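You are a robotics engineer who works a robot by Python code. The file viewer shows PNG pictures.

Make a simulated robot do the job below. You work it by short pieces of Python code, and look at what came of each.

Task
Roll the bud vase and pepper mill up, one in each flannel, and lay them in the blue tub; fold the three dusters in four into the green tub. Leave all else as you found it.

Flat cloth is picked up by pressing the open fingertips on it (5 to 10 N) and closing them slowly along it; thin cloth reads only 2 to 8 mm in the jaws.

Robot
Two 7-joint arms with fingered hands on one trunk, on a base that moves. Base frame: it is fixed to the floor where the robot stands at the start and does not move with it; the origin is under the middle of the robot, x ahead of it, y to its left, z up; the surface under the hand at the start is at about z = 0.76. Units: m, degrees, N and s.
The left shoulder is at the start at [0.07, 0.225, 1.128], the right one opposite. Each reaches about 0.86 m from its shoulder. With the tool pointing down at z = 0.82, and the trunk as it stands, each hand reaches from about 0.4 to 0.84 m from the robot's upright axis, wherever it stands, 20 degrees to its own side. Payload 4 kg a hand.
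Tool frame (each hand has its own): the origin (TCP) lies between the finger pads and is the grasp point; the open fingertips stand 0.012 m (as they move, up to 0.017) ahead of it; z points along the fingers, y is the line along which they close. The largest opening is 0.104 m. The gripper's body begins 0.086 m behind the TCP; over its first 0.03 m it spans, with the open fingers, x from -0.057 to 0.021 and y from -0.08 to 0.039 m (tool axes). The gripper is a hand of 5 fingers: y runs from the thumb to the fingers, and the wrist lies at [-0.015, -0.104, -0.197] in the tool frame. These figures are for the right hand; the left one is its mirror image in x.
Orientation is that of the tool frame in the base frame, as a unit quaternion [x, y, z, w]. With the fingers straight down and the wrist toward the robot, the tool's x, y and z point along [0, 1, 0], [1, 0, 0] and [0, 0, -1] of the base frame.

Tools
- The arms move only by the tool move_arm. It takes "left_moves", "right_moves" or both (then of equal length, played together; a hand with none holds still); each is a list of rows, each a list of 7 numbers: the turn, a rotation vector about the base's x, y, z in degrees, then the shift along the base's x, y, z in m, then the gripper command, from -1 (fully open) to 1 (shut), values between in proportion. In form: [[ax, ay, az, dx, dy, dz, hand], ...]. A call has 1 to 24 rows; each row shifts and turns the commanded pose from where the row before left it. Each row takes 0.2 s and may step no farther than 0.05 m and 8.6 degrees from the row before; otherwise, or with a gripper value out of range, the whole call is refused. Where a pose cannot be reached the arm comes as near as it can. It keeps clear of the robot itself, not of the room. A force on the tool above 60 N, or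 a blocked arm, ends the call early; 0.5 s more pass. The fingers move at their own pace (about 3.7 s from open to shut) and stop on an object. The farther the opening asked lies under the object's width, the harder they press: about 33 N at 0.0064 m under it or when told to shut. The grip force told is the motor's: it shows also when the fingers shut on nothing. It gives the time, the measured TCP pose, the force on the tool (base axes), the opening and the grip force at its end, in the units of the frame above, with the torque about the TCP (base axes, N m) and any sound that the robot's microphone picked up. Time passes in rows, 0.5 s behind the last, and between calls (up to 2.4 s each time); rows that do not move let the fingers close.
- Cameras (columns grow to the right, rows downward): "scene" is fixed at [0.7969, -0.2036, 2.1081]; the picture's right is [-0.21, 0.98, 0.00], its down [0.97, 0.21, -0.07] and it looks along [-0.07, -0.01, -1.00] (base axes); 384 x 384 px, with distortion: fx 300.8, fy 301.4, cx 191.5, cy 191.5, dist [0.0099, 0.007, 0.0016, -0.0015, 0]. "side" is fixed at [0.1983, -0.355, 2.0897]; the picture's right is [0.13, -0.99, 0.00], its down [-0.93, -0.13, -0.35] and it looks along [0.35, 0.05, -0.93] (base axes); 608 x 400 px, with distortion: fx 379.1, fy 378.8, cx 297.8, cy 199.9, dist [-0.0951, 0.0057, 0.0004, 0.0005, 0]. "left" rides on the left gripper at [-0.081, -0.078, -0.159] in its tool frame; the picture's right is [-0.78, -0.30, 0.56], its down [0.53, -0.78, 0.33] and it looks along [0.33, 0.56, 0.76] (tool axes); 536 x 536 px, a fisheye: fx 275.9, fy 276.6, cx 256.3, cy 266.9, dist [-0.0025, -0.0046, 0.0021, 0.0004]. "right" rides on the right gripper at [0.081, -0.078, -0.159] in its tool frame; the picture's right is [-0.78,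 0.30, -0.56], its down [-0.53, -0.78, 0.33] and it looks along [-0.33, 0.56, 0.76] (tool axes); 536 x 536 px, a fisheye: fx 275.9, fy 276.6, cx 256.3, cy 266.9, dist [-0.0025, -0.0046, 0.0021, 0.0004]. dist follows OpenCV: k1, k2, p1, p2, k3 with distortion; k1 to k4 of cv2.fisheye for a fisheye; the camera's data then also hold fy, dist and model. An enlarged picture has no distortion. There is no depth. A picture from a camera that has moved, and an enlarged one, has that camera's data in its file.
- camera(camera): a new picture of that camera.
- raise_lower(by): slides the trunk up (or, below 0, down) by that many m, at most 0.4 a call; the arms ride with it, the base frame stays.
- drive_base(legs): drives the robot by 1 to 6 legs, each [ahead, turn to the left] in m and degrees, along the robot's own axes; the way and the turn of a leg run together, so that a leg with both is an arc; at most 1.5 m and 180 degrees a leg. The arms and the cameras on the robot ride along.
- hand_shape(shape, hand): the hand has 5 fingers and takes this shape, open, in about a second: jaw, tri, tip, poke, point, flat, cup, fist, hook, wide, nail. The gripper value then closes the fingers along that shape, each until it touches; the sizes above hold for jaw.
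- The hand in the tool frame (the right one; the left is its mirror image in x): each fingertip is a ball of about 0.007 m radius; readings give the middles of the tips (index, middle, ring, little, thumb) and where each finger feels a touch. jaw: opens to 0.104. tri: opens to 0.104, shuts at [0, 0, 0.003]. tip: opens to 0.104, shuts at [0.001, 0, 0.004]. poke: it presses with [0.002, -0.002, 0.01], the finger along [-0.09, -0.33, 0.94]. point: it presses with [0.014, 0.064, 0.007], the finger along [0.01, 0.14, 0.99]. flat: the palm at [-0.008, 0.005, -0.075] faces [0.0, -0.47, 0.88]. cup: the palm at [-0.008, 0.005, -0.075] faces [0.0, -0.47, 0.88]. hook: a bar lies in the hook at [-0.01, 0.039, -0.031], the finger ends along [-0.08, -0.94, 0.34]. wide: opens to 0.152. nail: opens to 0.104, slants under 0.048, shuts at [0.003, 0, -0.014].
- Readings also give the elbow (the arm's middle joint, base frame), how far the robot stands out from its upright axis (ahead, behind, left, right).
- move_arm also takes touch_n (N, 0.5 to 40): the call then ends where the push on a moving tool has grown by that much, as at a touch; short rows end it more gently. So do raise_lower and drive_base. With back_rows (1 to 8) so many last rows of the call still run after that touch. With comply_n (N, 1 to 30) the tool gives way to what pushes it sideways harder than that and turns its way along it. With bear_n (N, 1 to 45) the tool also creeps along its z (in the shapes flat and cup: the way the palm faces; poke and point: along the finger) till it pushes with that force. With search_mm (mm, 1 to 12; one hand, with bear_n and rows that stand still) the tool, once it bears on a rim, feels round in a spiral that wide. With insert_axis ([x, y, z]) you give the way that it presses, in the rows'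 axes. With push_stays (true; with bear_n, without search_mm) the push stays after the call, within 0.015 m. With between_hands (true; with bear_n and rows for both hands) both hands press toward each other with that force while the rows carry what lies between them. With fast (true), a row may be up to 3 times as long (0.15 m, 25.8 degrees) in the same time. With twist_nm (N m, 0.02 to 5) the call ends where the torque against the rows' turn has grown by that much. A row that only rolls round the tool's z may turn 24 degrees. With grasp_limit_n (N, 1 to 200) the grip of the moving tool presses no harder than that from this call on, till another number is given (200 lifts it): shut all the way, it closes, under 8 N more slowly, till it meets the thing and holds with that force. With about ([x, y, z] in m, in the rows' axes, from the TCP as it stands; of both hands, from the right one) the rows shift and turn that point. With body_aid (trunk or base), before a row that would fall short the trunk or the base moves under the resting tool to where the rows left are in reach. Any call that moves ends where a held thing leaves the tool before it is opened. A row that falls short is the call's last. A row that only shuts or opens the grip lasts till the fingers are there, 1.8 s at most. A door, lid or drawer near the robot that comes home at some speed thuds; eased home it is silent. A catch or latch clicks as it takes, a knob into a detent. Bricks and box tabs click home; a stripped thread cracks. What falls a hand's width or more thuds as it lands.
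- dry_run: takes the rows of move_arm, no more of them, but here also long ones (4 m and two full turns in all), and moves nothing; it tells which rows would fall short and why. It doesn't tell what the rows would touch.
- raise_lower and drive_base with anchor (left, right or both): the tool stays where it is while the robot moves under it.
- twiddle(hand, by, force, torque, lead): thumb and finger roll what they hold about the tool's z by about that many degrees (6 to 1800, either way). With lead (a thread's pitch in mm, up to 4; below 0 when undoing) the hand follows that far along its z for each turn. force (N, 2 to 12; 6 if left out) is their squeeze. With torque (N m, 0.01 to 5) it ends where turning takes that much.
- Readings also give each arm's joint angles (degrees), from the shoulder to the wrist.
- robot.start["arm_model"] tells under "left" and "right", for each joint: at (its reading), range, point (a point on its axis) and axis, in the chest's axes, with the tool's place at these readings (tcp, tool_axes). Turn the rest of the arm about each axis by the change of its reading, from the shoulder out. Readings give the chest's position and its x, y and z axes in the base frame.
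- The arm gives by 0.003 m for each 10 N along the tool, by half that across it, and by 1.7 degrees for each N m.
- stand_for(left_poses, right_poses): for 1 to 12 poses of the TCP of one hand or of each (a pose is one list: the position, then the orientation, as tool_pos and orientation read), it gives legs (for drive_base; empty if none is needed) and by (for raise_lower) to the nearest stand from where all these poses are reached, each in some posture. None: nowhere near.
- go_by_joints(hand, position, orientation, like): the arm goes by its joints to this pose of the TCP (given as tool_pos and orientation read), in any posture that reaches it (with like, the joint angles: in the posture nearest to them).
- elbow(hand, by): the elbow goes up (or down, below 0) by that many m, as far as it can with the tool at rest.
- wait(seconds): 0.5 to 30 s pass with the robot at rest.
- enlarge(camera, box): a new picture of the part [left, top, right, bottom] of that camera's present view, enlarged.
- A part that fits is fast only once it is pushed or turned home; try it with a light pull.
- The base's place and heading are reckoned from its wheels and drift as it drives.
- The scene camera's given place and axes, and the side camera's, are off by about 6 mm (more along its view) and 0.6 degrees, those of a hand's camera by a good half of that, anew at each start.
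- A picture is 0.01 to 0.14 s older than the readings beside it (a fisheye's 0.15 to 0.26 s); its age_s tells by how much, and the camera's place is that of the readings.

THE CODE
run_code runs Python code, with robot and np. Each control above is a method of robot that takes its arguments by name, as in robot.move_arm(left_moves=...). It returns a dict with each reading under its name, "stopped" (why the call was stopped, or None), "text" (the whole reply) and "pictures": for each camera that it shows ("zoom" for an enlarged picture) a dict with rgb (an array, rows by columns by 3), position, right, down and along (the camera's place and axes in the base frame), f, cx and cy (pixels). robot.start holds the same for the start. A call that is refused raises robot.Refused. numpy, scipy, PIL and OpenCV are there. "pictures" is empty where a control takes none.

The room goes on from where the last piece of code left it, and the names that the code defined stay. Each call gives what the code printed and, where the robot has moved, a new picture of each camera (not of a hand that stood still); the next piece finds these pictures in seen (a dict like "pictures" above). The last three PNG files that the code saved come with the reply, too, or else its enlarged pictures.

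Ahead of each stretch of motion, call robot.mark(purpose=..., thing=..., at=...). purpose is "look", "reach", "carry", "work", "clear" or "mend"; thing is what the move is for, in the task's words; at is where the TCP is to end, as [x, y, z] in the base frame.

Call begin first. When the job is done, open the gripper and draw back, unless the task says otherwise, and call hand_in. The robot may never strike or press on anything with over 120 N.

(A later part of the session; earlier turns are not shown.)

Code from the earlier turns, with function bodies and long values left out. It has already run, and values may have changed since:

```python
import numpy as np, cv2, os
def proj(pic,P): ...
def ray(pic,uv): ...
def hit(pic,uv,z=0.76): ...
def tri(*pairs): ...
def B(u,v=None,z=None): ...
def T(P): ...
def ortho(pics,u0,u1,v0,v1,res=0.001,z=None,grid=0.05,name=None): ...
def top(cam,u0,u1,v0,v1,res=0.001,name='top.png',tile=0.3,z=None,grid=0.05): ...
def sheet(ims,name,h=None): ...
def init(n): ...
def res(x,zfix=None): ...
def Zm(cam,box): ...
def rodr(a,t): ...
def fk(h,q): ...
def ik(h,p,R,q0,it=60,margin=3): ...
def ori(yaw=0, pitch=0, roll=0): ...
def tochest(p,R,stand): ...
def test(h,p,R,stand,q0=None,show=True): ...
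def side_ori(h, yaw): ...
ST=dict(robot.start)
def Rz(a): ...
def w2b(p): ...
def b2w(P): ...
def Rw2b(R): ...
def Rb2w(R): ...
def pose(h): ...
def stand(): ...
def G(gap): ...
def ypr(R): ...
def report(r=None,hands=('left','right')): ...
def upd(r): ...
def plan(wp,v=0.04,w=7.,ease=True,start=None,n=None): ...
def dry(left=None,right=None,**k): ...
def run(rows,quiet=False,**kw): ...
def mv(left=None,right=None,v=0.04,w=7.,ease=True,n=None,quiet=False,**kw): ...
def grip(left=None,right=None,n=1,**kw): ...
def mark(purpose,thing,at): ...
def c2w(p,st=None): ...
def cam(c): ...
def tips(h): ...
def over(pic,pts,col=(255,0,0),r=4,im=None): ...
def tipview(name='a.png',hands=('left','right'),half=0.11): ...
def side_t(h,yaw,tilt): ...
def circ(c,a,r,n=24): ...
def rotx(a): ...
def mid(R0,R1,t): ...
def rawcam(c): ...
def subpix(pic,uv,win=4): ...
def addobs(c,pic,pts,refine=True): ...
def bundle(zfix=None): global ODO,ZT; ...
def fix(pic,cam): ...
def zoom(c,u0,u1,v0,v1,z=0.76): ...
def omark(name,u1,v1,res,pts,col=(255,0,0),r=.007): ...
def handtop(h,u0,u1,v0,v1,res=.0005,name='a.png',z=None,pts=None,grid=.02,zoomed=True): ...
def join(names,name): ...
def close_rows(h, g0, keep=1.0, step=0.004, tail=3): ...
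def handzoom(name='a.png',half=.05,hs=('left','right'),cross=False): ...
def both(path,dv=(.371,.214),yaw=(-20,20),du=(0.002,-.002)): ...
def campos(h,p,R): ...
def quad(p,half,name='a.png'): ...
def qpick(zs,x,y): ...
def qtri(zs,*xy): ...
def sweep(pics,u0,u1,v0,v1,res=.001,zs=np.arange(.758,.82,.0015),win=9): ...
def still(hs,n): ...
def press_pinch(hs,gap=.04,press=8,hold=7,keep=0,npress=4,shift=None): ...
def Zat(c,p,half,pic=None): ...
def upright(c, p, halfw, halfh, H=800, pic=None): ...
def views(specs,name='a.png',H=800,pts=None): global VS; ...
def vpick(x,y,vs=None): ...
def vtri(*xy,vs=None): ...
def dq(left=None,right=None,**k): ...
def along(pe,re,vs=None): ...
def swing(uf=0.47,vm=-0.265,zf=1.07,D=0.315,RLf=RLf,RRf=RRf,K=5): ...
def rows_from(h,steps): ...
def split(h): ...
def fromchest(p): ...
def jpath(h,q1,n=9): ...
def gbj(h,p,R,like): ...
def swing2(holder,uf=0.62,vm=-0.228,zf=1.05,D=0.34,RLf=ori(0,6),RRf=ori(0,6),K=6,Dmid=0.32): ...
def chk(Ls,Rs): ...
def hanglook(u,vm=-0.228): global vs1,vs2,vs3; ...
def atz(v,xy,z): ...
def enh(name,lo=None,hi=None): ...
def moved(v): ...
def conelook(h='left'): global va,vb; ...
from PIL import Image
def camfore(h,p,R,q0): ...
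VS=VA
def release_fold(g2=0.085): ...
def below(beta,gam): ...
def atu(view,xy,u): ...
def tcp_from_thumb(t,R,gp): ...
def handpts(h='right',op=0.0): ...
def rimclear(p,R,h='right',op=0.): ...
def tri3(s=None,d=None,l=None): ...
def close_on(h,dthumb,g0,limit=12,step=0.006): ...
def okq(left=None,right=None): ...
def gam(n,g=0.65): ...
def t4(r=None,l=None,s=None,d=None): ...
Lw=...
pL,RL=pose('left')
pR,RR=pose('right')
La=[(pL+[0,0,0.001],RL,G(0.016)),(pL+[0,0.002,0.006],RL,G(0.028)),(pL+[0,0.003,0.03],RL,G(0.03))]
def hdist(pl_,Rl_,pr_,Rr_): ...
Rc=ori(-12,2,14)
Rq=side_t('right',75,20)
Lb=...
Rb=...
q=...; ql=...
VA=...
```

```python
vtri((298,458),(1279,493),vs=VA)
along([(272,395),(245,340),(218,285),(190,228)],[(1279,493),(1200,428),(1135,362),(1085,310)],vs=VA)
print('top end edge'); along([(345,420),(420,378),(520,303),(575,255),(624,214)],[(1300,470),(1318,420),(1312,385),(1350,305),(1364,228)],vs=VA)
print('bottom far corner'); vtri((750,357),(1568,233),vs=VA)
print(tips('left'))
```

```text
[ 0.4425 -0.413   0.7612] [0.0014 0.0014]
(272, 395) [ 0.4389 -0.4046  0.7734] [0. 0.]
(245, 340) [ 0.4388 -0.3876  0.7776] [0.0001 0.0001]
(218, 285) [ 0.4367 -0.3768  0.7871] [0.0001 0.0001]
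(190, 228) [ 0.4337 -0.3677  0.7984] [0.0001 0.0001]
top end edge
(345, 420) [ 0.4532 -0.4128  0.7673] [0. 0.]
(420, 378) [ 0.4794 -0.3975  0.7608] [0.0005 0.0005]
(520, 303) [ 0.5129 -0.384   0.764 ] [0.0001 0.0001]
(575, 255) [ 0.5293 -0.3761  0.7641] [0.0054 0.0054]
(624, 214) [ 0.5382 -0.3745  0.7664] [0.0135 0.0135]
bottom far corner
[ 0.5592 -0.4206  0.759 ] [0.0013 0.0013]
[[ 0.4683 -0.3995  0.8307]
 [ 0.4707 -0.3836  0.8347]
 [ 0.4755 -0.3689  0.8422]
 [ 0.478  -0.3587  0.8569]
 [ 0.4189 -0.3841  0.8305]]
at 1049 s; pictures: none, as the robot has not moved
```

```python
Rc=ori(-10,22,14)
pt=tcp_from_thumb((0.423,-0.380,0.7712),Rc,0.036)
pL,RL=pose('left')
Lw=[(pt+[-0.002,0,0.022],mid(RL,Rc,0.8),G(0.036)),(pt,Rc,G(0.036))]
print(pt,hdist(pt,Rc,*pose('right')),camfore('left',pt,Rc,np.array(ST['left_joint angles'])))
if dq(Lw,None):
    mark('reach','red duster',pt)
    r=mv(left=Lw,v=0.014,w=6)
    print(tips('left'))
    views([('right',(0.455,-0.39,0.78),0.06,0.045),('left',(0.455,-0.39,0.78),0.06,0.045)],'c.png',H=600); VA=list(VS)
```

```text
[ 0.4451 -0.3846  0.7835] (0.154, 0.154, 0.279) (0.106, array([ 22.,   2., -79.,  92., -38., -84.,  67.]), 0.0)
5 rows: every row is in reach
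left p [ 0.4457 -0.3848  0.7838] ypr [-10.3  22.3  14. ] F [-1.5 -1.  -2.7] gap 0.0359 gf 0.0 q [  51.    0. -110.   92.   -9.  -96.   95.] elb [ 0.32 -0.09  1.02]
  > left joints allow a turn about the tool's z of: [100.0, -40.0]
[[ 0.4697 -0.3935  0.7888]
 [ 0.4704 -0.3773  0.7921]
 [ 0.4721 -0.3619  0.7998]
 [ 0.4692 -0.3508  0.8136]
 [ 0.4232 -0.38    0.7705]]
[800, 800]
at 1050 s; pictures: scene, left, side, c.png
```

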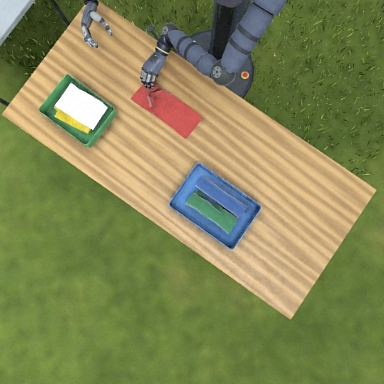

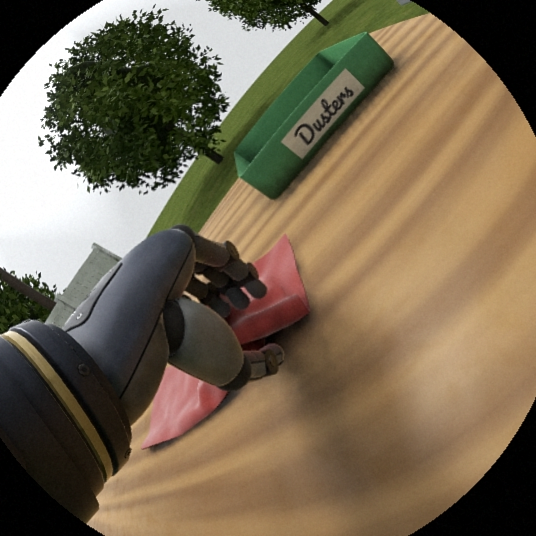

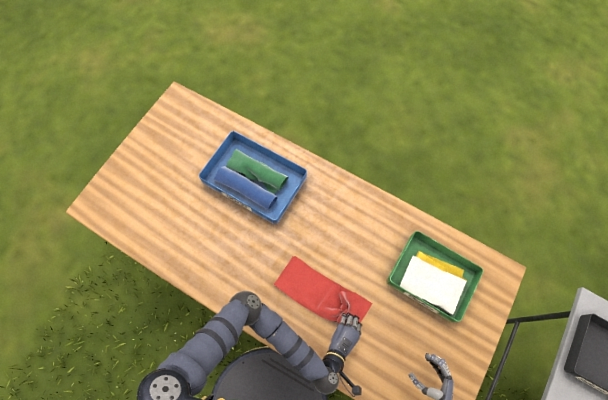

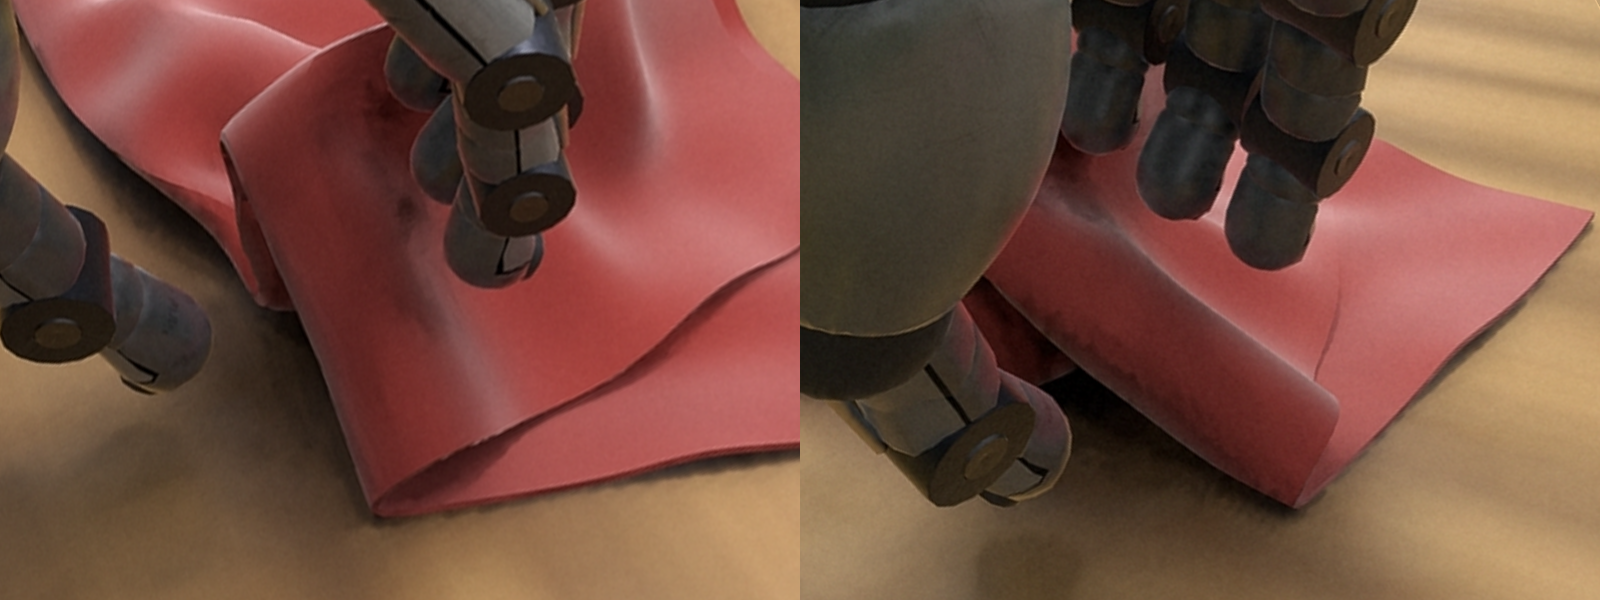

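```python
mark('reach','red duster',(0.463,-0.385,0.775))
p,R=pose('left')
r=mv(left=[(p+[0.008,0.0,-0.0018],R,G(0.036))],n=2,quiet=True)
r=close_on('left',(0.027,-0.001,0.0003),0.036,limit=12,step=0.005)
print(tips('left'))
views([('right',(0.46,-0.39,0.78),0.06,0.045),('left',(0.46,-0.39,0.78),0.06,0.045)],'c.png',H=600); VA=list(VS)
```

```text
left p [ 0.4651 -0.3821  0.7755] ypr [-10.2  22.1  14.1] F [-2.4  0.4 -0.6] gap 0.0112 gf 12.4 q [  51.    0. -109.   88.   -9.  -92.   95.] elb [ 0.32 -0.09  1.02]
  > left joints allow a turn about the tool's z of: [100.0, -40.0]
[[ 0.4755 -0.3895  0.776 ]
 [ 0.4766 -0.3726  0.7795]
 [ 0.4761 -0.3569  0.7852]
 [ 0.473  -0.345   0.7996]
 [ 0.4609 -0.3825  0.7741]]
[800, 800]
at 1053 s; pictures: scene, left, side, c.png
```

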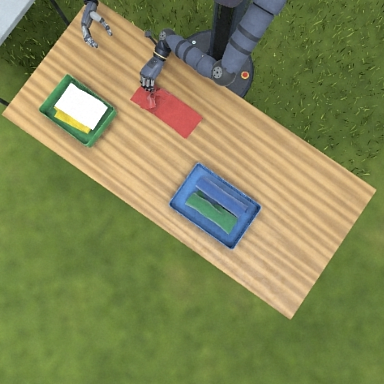

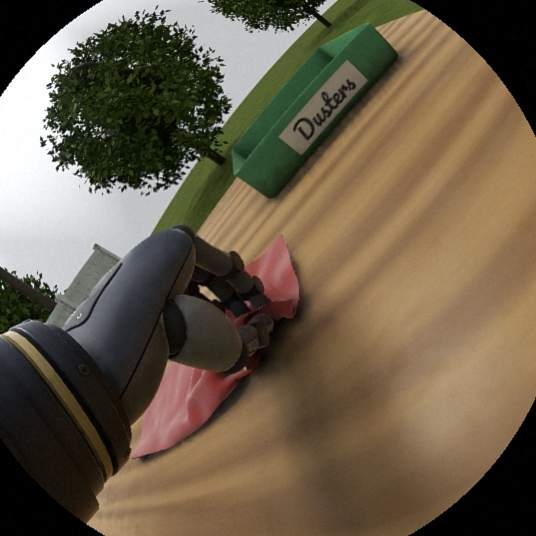

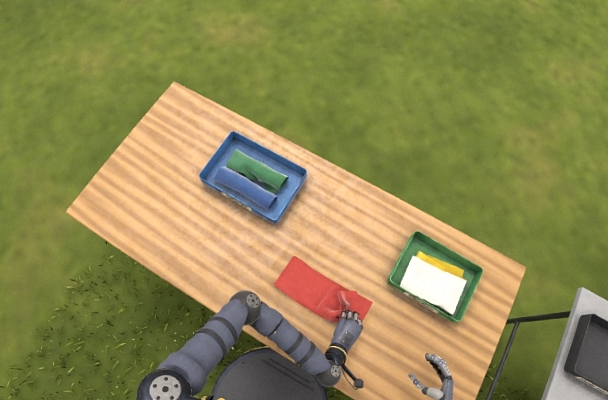

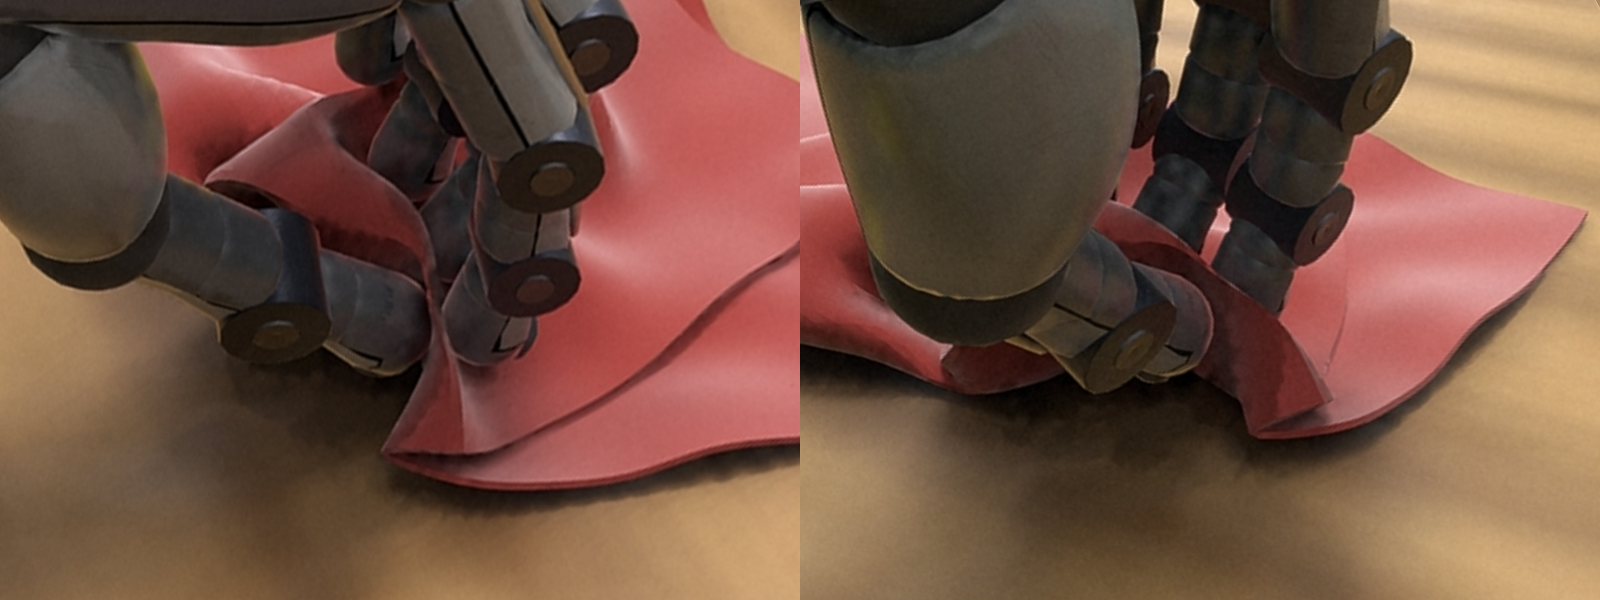

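```python
Lw=[(np.array((0.463,-0.395,0.786)),ori(-10,20,10),1),(np.array((0.458,-0.435,0.803)),ori(-10,16,0),1),(np.array((0.460,-0.462,0.835)),ori(-11,11,-10),1),(np.array((0.472,-0.468,0.888)),ori(-12,4,-20),1)]
ql=np.array(ST['left_joint angles'])
for p_,R_,_ in Lw:
    cl=camfore('left',p_,R_,ql); ql=cl[1]; print(cl,hdist(p_,R_,*pose('right')))
if dq(Lw,None):
    mark('mend','red duster',Lw[-1][0])
    r=mv(left=Lw,v=0.011,w=4)
    print(tips('left')[[0,4]])
    top('scene',0.38,0.62,-0.54,-0.08,name='a.png',res=0.0004); top('side',0.38,0.62,-0.54,-0.08,name='b.png',res=0.0004)
    views([('right',(0.48,-0.46,0.825),0.09,0.08),('left',(0.48,-0.44,0.82),0.10,0.09)],'c.png',H=700); VA=list(VS)
```

```text
(0.106, array([ 28.,   2., -80.,  91., -29., -81.,  70.]), 0.0) (0.138, 0.138, 0.269)
(0.106, array([ 24.,  -1., -72.,  92., -24., -75.,  65.]), 0.0) (0.125, 0.125, 0.238)
(0.106, array([ 30.,  -0., -71.,  95., -10., -73.,  66.]), 0.0) (0.127, 0.137, 0.225)
(0.106, array([ 41.,   4., -70.,  99.,  12., -73.,  71.]), 0.0) (0.113, 0.19, 0.249)
8 rows: every row is in reach
left p [ 0.4711 -0.4683  0.888 ] ypr [-11.8   3.7 -20. ] F [-1.9  0.7 -0.6] gap 0.0092 gf 12.2 q [ 59.   7. -89.  99.  21. -67.  91.] elb [ 0.35 -0.05  1.06]
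  > left joints allow a turn about the tool's z of: [150.0, -70.0]
[[ 0.4804 -0.4771  0.8885]
 [ 0.4672 -0.4695  0.8884]]
[787, 777]
at 1057 s; pictures: scene, left, side, a.png, b.png, c.png
```

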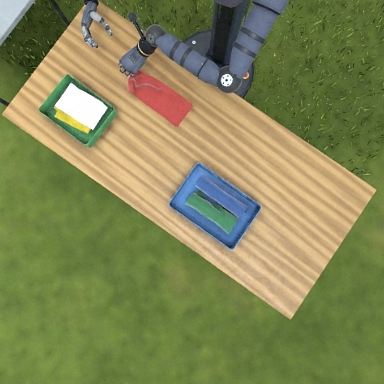

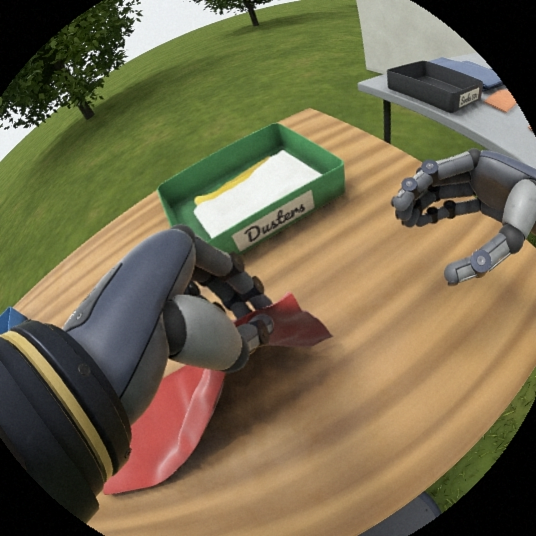

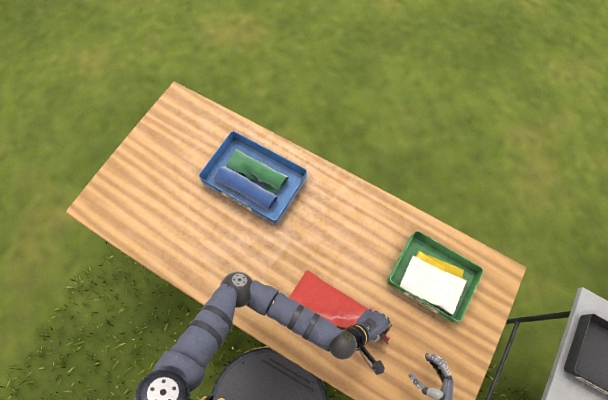

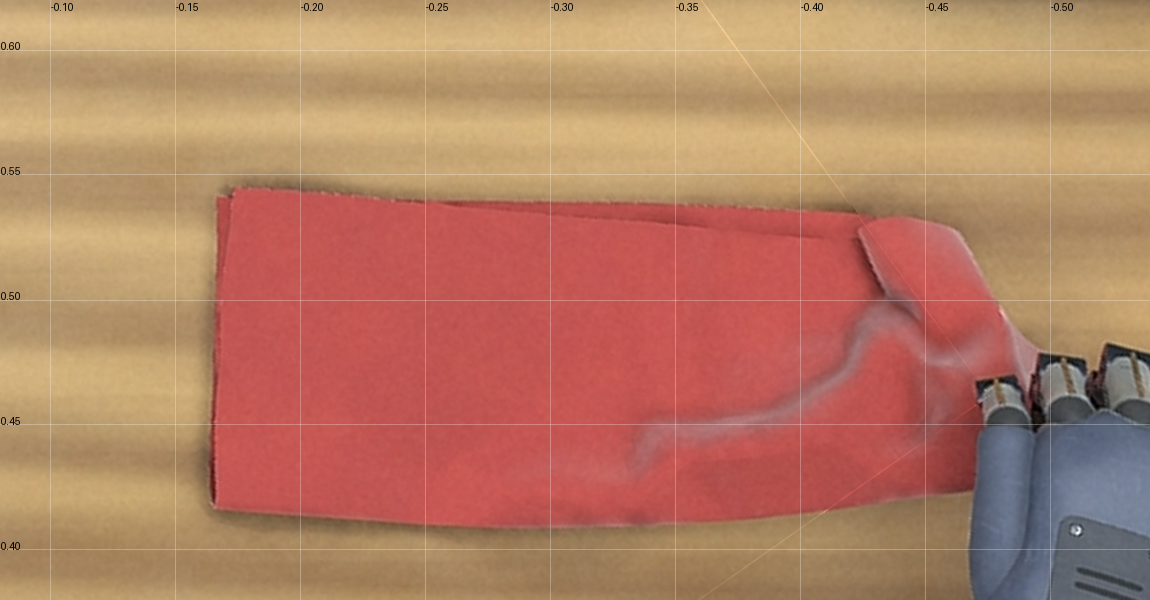

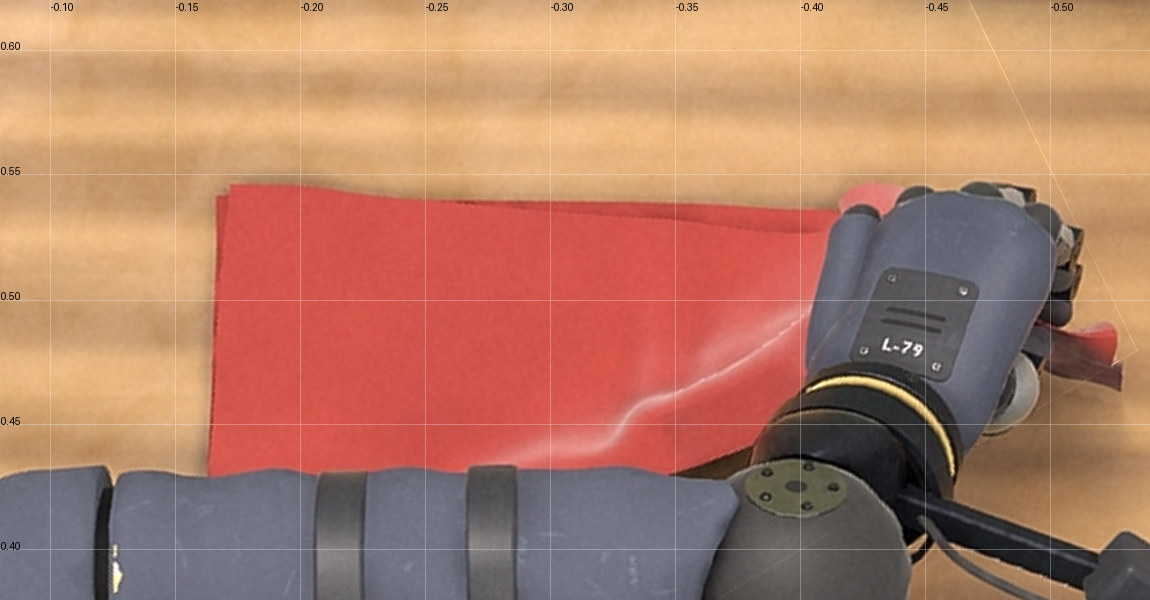

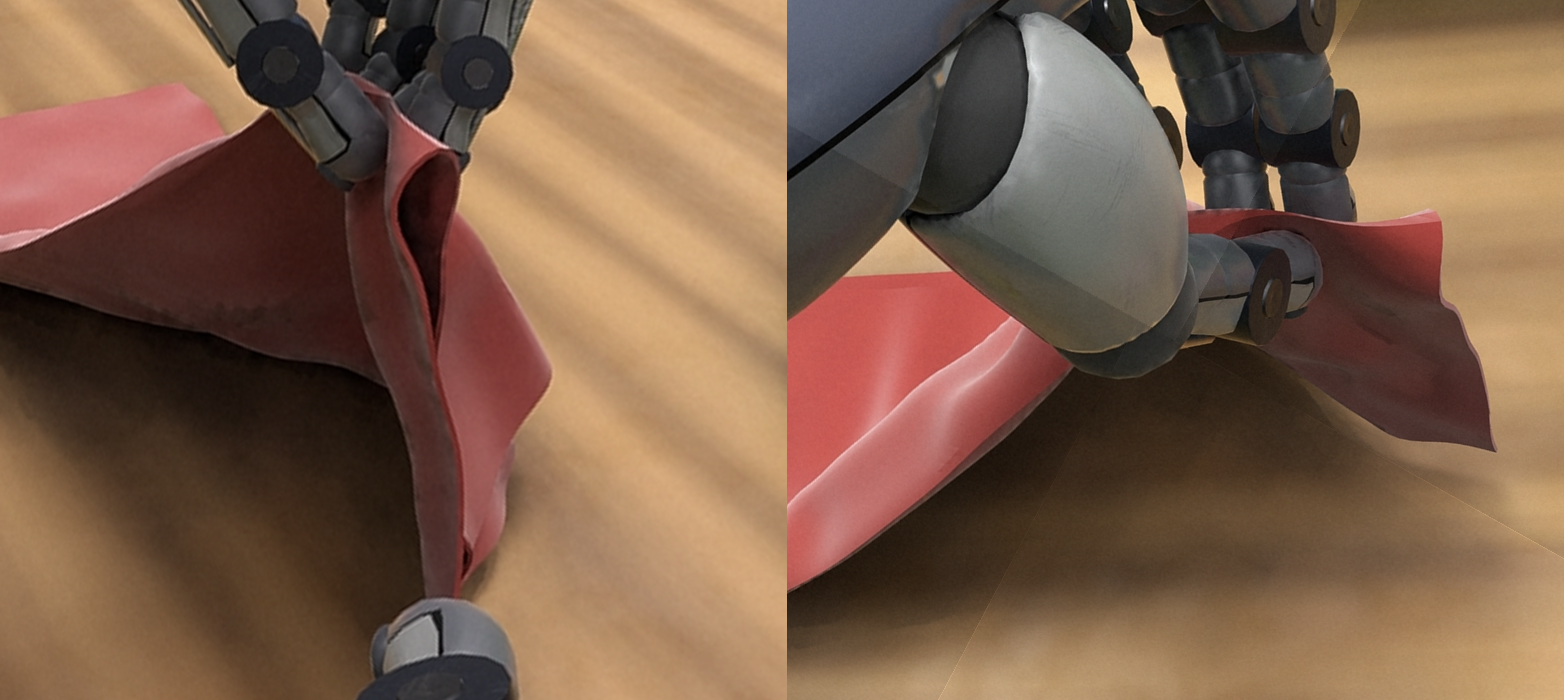

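```python
E=along([(1438,212),(1442,260),(1445,302),(1460,315),(1476,352),(1486,400),(1496,450)],[(445,148),(410,172),(397,205),(412,265),(436,345),(452,400),(463,480),(465,550),(462,595),(460,640)],vs=VA)
print(np.cumsum(np.linalg.norm(np.diff(E,axis=0),axis=1)))
views([('right',(0.475,-0.50,0.82),0.05,0.08),('left',(0.475,-0.50,0.82),0.06,0.08),('side',(0.475,-0.50,0.82),0.07,0.08),('scene',(0.475,-0.48,0.82),0.07,0.08)],'c.png',H=560); VB=list(VS)
enh('c.png')
```

```text
(1438, 212) [ 0.4707 -0.4976  0.8962] [0.0012 0.0012]
(1442, 260) [ 0.4634 -0.498   0.8937] [0.0001 0.0001]
(1445, 302) [ 0.4592 -0.4991  0.8852] [0. 0.]
(1460, 315) [ 0.4592 -0.5025  0.8789] [0.0001 0.0001]
(1476, 352) [ 0.4649 -0.5105  0.8453] [0.0001 0.0001]
(1486, 400) [ 0.4643 -0.5167  0.8153] [0.0001 0.0001]
(1496, 450) [ 0.459  -0.5216  0.796 ] [0.0017 0.0017]
[0.0077 0.0172 0.0244 0.0595 0.0901 0.1107]
[350, 419, 490, 490]
at 1057 s; pictures: c.png
```

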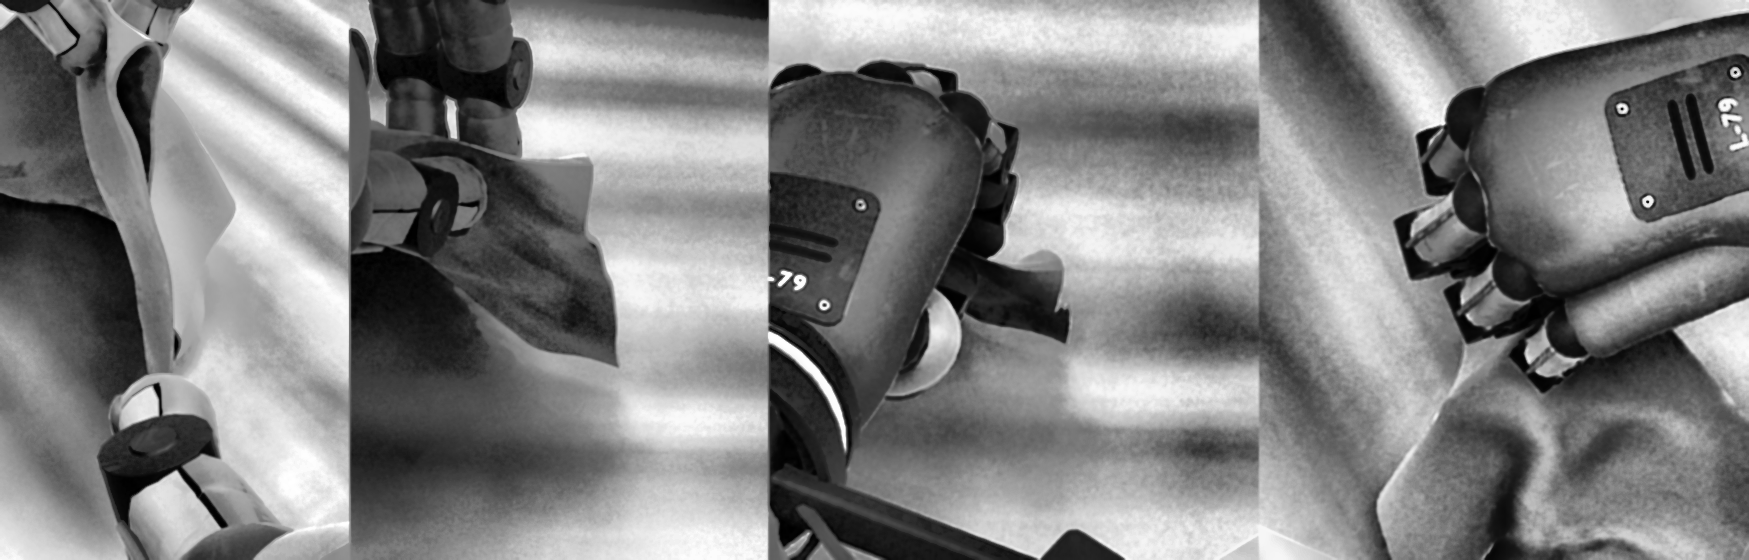

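```python
pts=list(E)
views([('right',(0.475,-0.505,0.84),0.035,0.06),('right',(0.475,-0.505,0.79),0.03,0.03)],'a.png',H=800); VC=list(VS)
views([('scene',(0.485,-0.47,0.81),0.08,0.08)],'b.png',H=800,pts=pts); VD=list(VS)
im=np.array(Image.open('a.png')).astype(float)/255; Image.fromarray((np.clip(im*1.25,0,1)**0.75*255).astype(np.uint8)).save('a.png')
print(campos('right',*pose('right')))
```

```text
[466, 800]
[800]
[ 0.3386 -0.7141  1.0248]
at 1057 s; pictures: b.png, a.png
```

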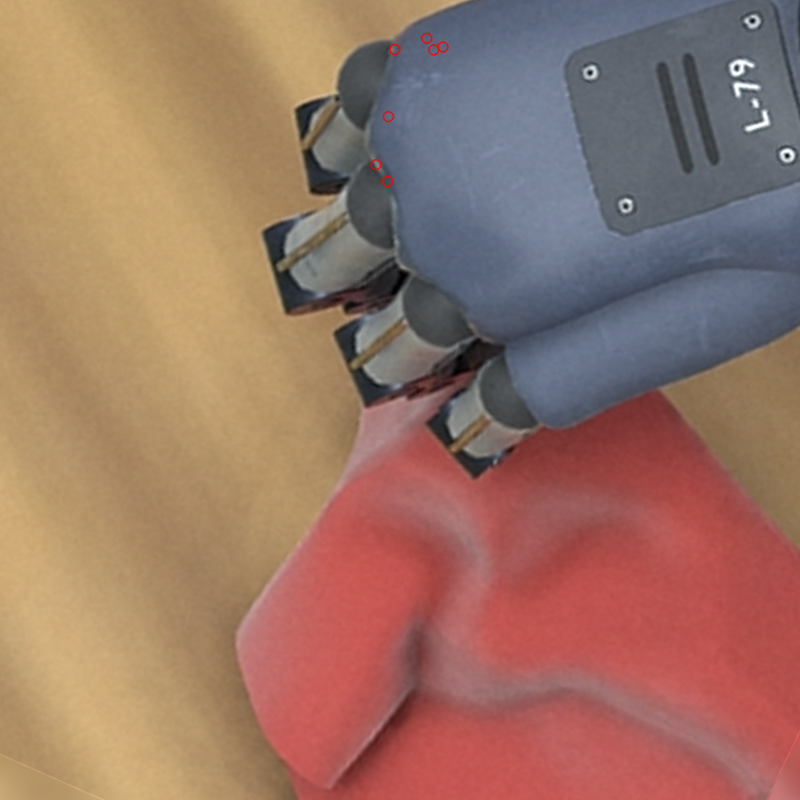

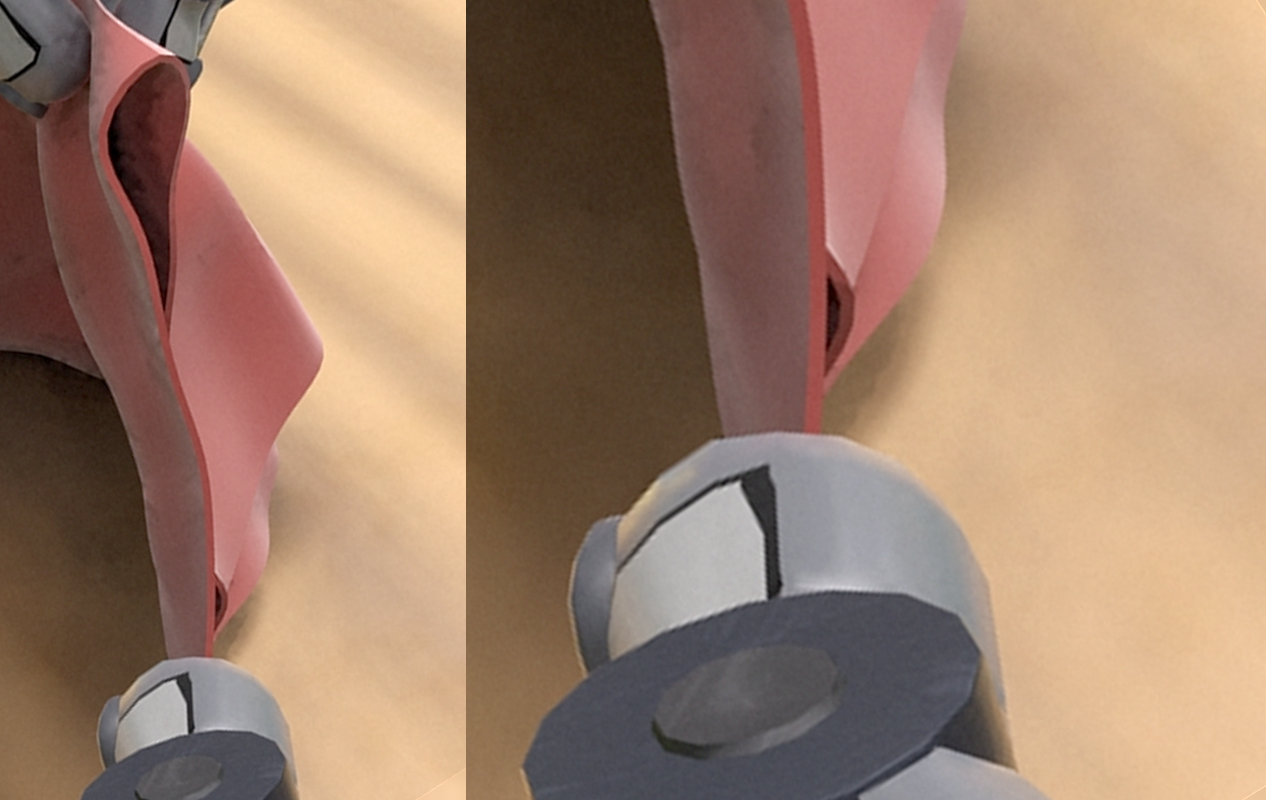

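```python
ap=np.array((0.468,-0.498,0.896))
for nm,view,xy in [('top corner',VC[1],(828-466,385)),('top kink',VC[1],(852-466,290)),('top merge',VC[0],(168,325)),('cone tip',VC[0],(322,355))]:
    print(nm,[ (atz(view,xy,z).round(3).tolist(), round(float(np.linalg.norm(atz(view,xy,z)-ap)),3)) for z in (0.77,0.78,0.79,0.80,0.82,0.84,0.86)])
print('bottom corner',[(atz(VA[1],(1496-787,450),z).round(3).tolist(), round(float(np.linalg.norm(atz(VA[1],(1496-787,450),z)-ap)),3)) for z in (0.765,0.775,0.785,0.795)])
vtri((322,355),(466+238,638),vs=[VC[0],VD[0]])
print('bottom corner side'); vtri((1496-787,450),(777+1067-769,341),vs=[VA[1],VB[2]])
```

```text
top corner [([0.485, -0.484, 0.77], 0.128), ([0.479, -0.493, 0.78], 0.117), ([0.474, -0.502, 0.79], 0.106), ([0.468, -0.511, 0.8], 0.097), ([0.456, -0.529, 0.82], 0.083), ([0.445, -0.547, 0.84], 0.078), ([0.433, -0.564, 0.86], 0.083)]
top kink [([0.493, -0.476, 0.77], 0.13), ([0.487, -0.485, 0.78], 0.118), ([0.481, -0.494, 0.79], 0.107), ([0.475, -0.503, 0.8], 0.096), ([0.463, -0.522, 0.82], 0.08), ([0.45, -0.54, 0.84], 0.072), ([0.438, -0.559, 0.86], 0.077)]
top merge [([0.531, -0.397, 0.77], 0.173), ([0.523, -0.409, 0.78], 0.156), ([0.515, -0.421, 0.79], 0.139), ([0.508, -0.434, 0.8], 0.122), ([0.493, -0.458, 0.82], 0.089), ([0.477, -0.483, 0.84], 0.059), ([0.462, -0.508, 0.86], 0.038)]
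cone tip [([0.552, -0.424, 0.77], 0.169), ([0.543, -0.436, 0.78], 0.151), ([0.535, -0.447, 0.79], 0.135), ([0.527, -0.458, 0.8], 0.12), ([0.51, -0.481, 0.82], 0.088), ([0.493, -0.503, 0.84], 0.062), ([0.476, -0.526, 0.86], 0.046)]
bottom corner [([0.467, -0.527, 0.765], 0.134), ([0.463, -0.525, 0.775], 0.124), ([0.46, -0.523, 0.785], 0.114), ([0.457, -0.521, 0.795], 0.104)]
[ 0.5344 -0.4477  0.7907] [0. 0.]
bottom corner side
[ 0.4621 -0.524   0.7797] [0.0001 0.0001]
at 1057 s; pictures: none, as the robot has not moved
```

```python
Rq=side_t('right',88,20); RR=pose('right')[1]
Lw=[(np.array((0.470,-0.480,0.905)),ori(-12,4,-25),1),(np.array((0.470,-0.492,0.925)),ori(-12,4,-32),1)]
Rw=[(np.array((0.455,-0.615,0.893)),mid(RR,Rq,0.5),G(0.05)),(np.array((0.466,-0.605,0.89)),Rq,G(0.05))]
print(hdist(*Lw[-1][:2],*Rw[-1][:2]),hdist(*Lw[-1][:2],np.array((0.466,-0.505,0.86)),Rq),camfore('right',Rw[-1][0],Rq,np.array(ST['right_joint angles'])))
if dq(Lw,Rw):
    mark('reach','red duster',(0.466,-0.505,0.86))
    r=mv(left=Lw,right=Rw,v=0.014,w=5)
    views([('right',(0.475,-0.51,0.86),0.07,0.09),('left',(0.475,-0.50,0.85),0.09,0.09)],'a.png',H=800); VA=list(VS)
    views([('side',(0.475,-0.49,0.84),0.09,0.08),('scene',(0.485,-0.47,0.83),0.09,0.08)],'b.png',H=600); VB=list(VS)
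```

```text
(0.074, 0.232, 0.241) (0.032, 0.197, 0.141) (0.105, array([ 15.,  77., -57.,  93.,  16.,  36., 119.]), 0.0)
2 rows: every row is in reach
left p [ 0.4702 -0.492   0.9252] ypr [-11.8   4.1 -32.1] F [ 0.5  0.9 -0.6] gap 0.0092 gf 11.9 q [ 57.   8. -83. 101.  21. -60.  93.] elb [ 0.34 -0.05  1.05]
right p [ 0.466  -0.6042  0.8906] ypr [-1.7  0.3 69.8] F [-3.1 -0.6  0. ] gap 0.0497 gf 0.1 q [  2.  74. -40.  93.   5.  35. 127.] elb [ 0.11 -0.85  1.13]
  > left joints allow a turn about the tool's z of: [170.0, -80.0]
  > right joints allow a turn about the tool's z of: [20.0, -100.0]
[622, 800]
[674, 675]
at 1059 s; pictures: scene, right, left, side, a.png, b.png
```

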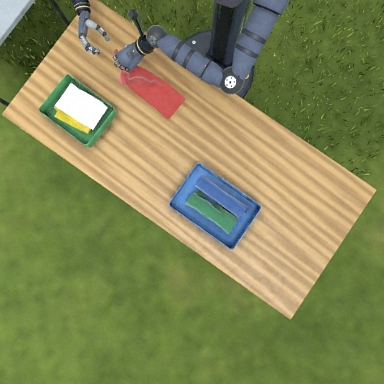

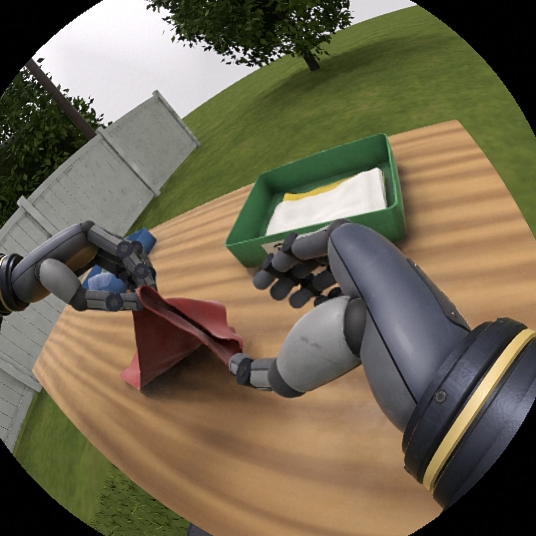

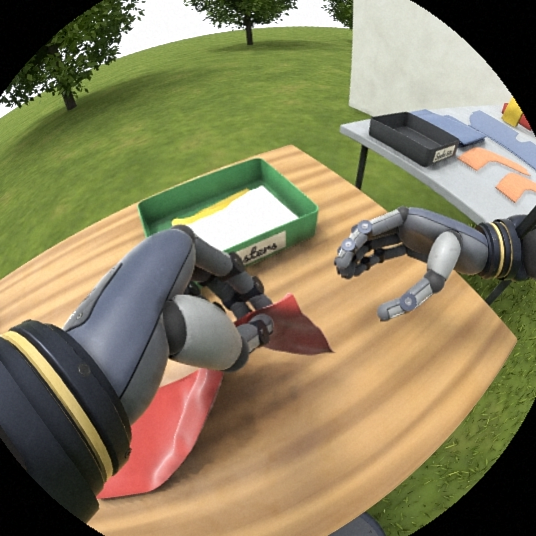

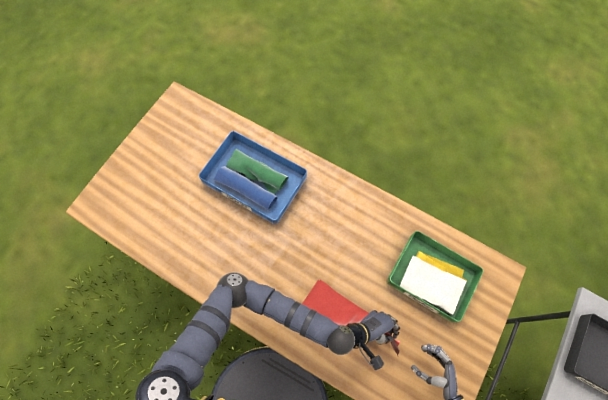

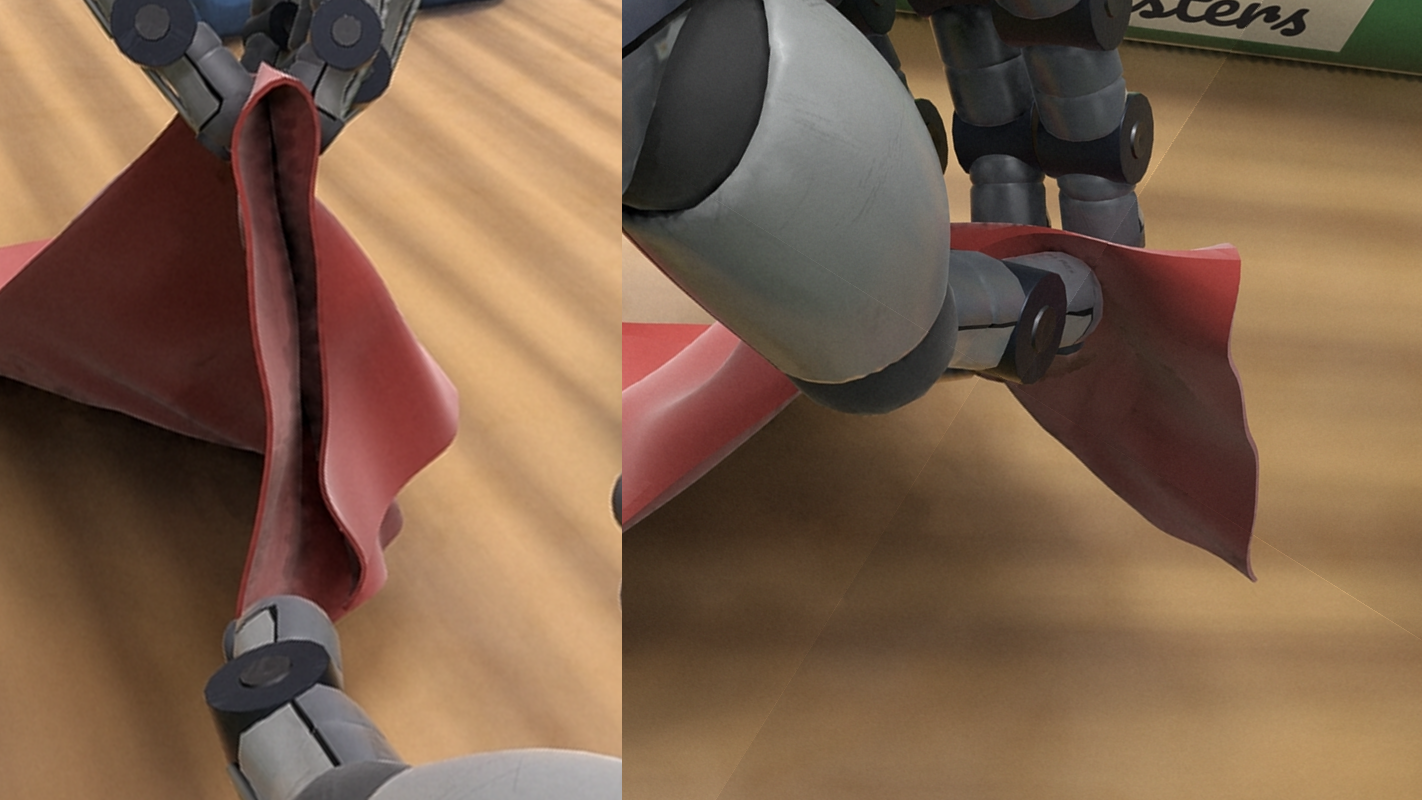

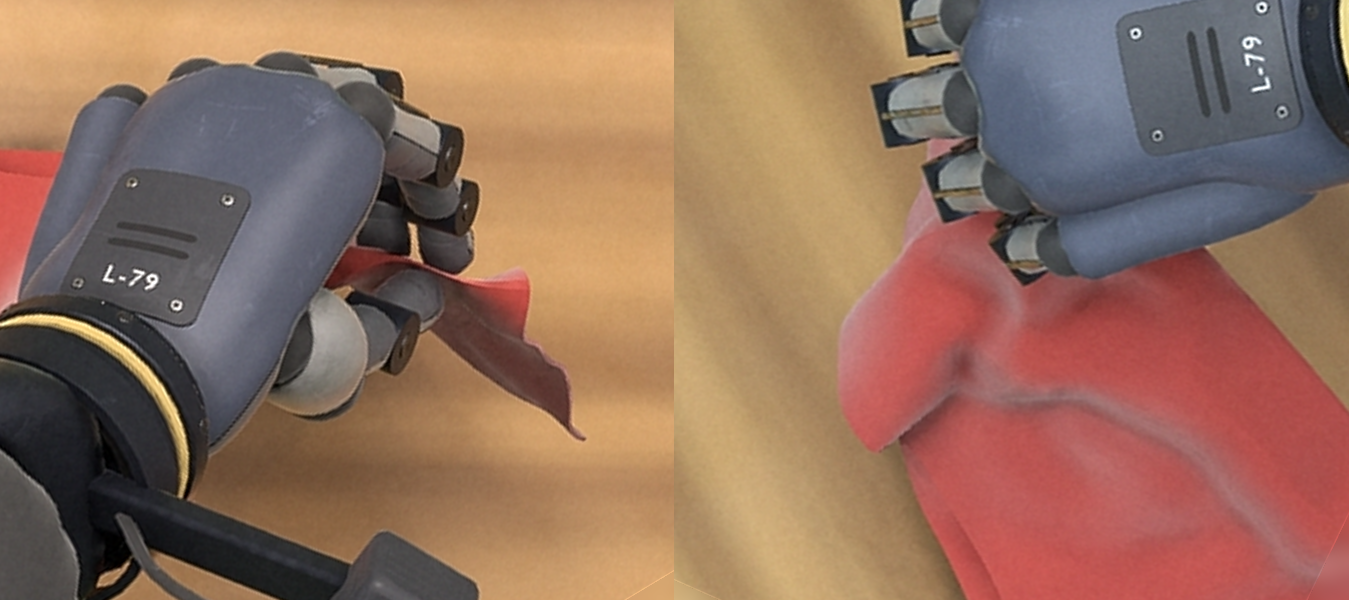

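```python
E=along([(1239,262),(1234,320),(1232,360),(1246,410),(1257,470),(1252,540),(1255,580)],[(275,83),(248,100),(235,140),(243,215),(252,310),(267,400),(263,480),(248,560),(240,620),(230,680)],vs=VA)
print(np.cumsum(np.linalg.norm(np.diff(E,axis=0),axis=1)))
print('corner',end=''); vtri((1255,580),(622+585,438),vs=[VA[0],VA[1],VB[0]][1:]) if False else None
vtri((1255-622,580),(800+585,438),vs=[VA[1],VB[0]])
ap=E[0]
for nm,xy in [('t1',(316,140)),('t2',(315,280)),('t3',(324,400)),('t4',(325,500)),('t5',(358,570)),('t6',(348,607))]:
    print(nm,[ (atz(VA[0],xy,z).round(3).tolist(), round(float(np.linalg.norm(atz(VA[0],xy,z)-ap)),3)) for z in (0.81,0.83,0.85,0.87,0.89,0.91)])
print('cone'); vtri((457,420),(622+842-674,365),vs=[VA[0],VB[1]])
```

```text
(1239, 262) [ 0.4654 -0.5191  0.9393] [0.0016 0.0016]
(1234, 320) [ 0.4585 -0.5193  0.9363] [0.0001 0.0001]
(1232, 360) [ 0.4552 -0.5217  0.9276] [0.0001 0.0001]
(1246, 410) [ 0.4533 -0.53    0.9106] [0.0001 0.0001]
(1257, 470) [ 0.4514 -0.5426  0.8808] [0.0001 0.0001]
(1252, 540) [ 0.4436 -0.5502  0.8552] [0.0001 0.0001]
(1255, 580) [ 0.4381 -0.5563  0.8392] [0.0001 0.0001]
[0.0075 0.0171 0.0361 0.0685 0.0964 0.1143]
corner[ 0.4405 -0.5608  0.8273] [0.0002 0.0002]
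t1 [([0.583, -0.271, 0.81], 0.304), ([0.564, -0.314, 0.83], 0.252), ([0.545, -0.357, 0.85], 0.201), ([0.526, -0.399, 0.87], 0.151), ([0.507, -0.442, 0.89], 0.101), ([0.488, -0.485, 0.91], 0.05)]
t2 [([0.534, -0.38, 0.81], 0.202), ([0.52, -0.412, 0.83], 0.162), ([0.505, -0.445, 0.85], 0.123), ([0.491, -0.477, 0.87], 0.085), ([0.476, -0.509, 0.89], 0.051), ([0.462, -0.541, 0.91], 0.037)]
t3 [([0.507, -0.447, 0.81], 0.154), ([0.496, -0.472, 0.83], 0.123), ([0.484, -0.498, 0.85], 0.094), ([0.472, -0.524, 0.87], 0.07), ([0.46, -0.55, 0.89], 0.058), ([0.448, -0.576, 0.91], 0.066)]
t4 [([0.489, -0.489, 0.81], 0.135), ([0.479, -0.511, 0.83], 0.11), ([0.468, -0.533, 0.85], 0.09), ([0.458, -0.554, 0.87], 0.078), ([0.448, -0.576, 0.89], 0.077), ([0.438, -0.598, 0.91], 0.088)]
t5 [([0.485, -0.517, 0.81], 0.131), ([0.475, -0.536, 0.83], 0.111), ([0.465, -0.555, 0.85], 0.096), ([0.456, -0.574, 0.87], 0.089), ([0.446, -0.594, 0.89], 0.092), ([0.436, -0.613, 0.91], 0.103)]
t6 [([0.477, -0.527, 0.81], 0.13), ([0.468, -0.545, 0.83], 0.112), ([0.459, -0.564, 0.85], 0.1), ([0.45, -0.582, 0.87], 0.095), ([0.441, -0.6, 0.89], 0.098), ([0.432, -0.619, 0.91], 0.109)]
cone
[ 0.5317 -0.4806  0.8182] [0.0007 0.0007]
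at 1059 s; pictures: none, as the robot has not moved
```

```python
F=along([(1255-622,580),(1210-622,555),(1160-622,528),(1110-622,487),(1060-622,437),(1012-622,387)],[(800+585,438),(800+560,420),(800+530,402),(800+470,360),(800+430,332),(800+400,300)],vs=[VA[1],VB[0]])
P=np.vstack([E[2:],F[:4],[0.468,-0.492,0.922]]); c=P.mean(0); n=np.linalg.svd(P-c)[2][2]; n*=np.sign(n[0]); print('normal',n.round(2),'res',((P-c)@n).round(4))
e=F[0]-E[2]; e/=np.linalg.norm(e); d=np.cross(n,e); d*=np.sign(d[1]); print('edge dir',e.round(2),'inward',d.round(2),np.degrees(np.arctan2(d[1],d[0])))
q0=np.array(ST['right_joint angles'])
for az in (100,110,120):
    for tilt in (15,25,35):
        R_=side_t('right',az,tilt); p_=np.array((0.47,-0.52,0.872))
        print(az,tilt,camfore('right',p_,R_,q0),hdist(*pose('left'),p_,R_),okq(None,[(p_-0.05*R_[:,2],R_,None),(p_,R_,None)])[0])
```

```text
(633, 580) [ 0.4405 -0.5602  0.8282] [0.0002 0.0002]
(588, 555) [ 0.4479 -0.5519  0.8209] [0.0001 0.0001]
(538, 528) [ 0.4565 -0.5419  0.812 ] [0.0002 0.0002]
(488, 487) [ 0.4636 -0.527   0.8223] [0.0002 0.0002]
(438, 437) [ 0.4723 -0.5123  0.8332] [0.0001 0.0001]
(390, 387) [ 0.4708 -0.4977  0.8708] [0.0032 0.0032]
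normal [ 0.86 -0.5   0.09] res [ 0.0009  0.0019  0.004  -0.0012 -0.0043 -0.0012  0.0002  0.0018  0.0013
 -0.0036]
edge dir [-0.14 -0.36 -0.92] inward [ 0.5   0.78 -0.38] 57.52973915234959
100 15 (0.105, array([ 32.,  66., -73.,  87.,   7.,  40., 125.]), 0.0) (0.023, 0.217, 0.169) True
100 25 (0.106, array([ 38.,  70., -79.,  94.,   2.,  30., 126.]), 0.0) (0.024, 0.204, 0.16) True
100 35 (0.106, array([ 51.,  73., -91., 101.,  -4.,  20., 129.]), 0.0) (0.024, 0.173, 0.148) True
110 15 (0.102, array([ 40.,  62., -80.,  79.,  -1.,  51., 132.]), 0.0) (0.02, 0.219, 0.17) True
110 25 (0.105, array([ 45.,  66., -83.,  86.,  -8.,  42., 133.]), 0.0) (0.021, 0.215, 0.162) True
110 35 (0.106, array([ 53.,  70., -90.,  93., -16.,  32., 137.]), 0.0) (0.022, 0.185, 0.153) True
120 15 (0.095, array([ 46.,  57., -83.,  70.,  -8.,  63., 136.]), 0.0) (0.019, 0.222, 0.166) True
120 25 (0.101, array([ 49.,  62., -85.,  78., -15.,  54., 137.]), 0.0) (0.019, 0.223, 0.161) True
120 35 (0.105, array([ 54.,  65., -88.,  86., -23.,  44., 139.]), 0.0) (0.018, 0.195, 0.154) True
at 1059 s; pictures: scene, side
```

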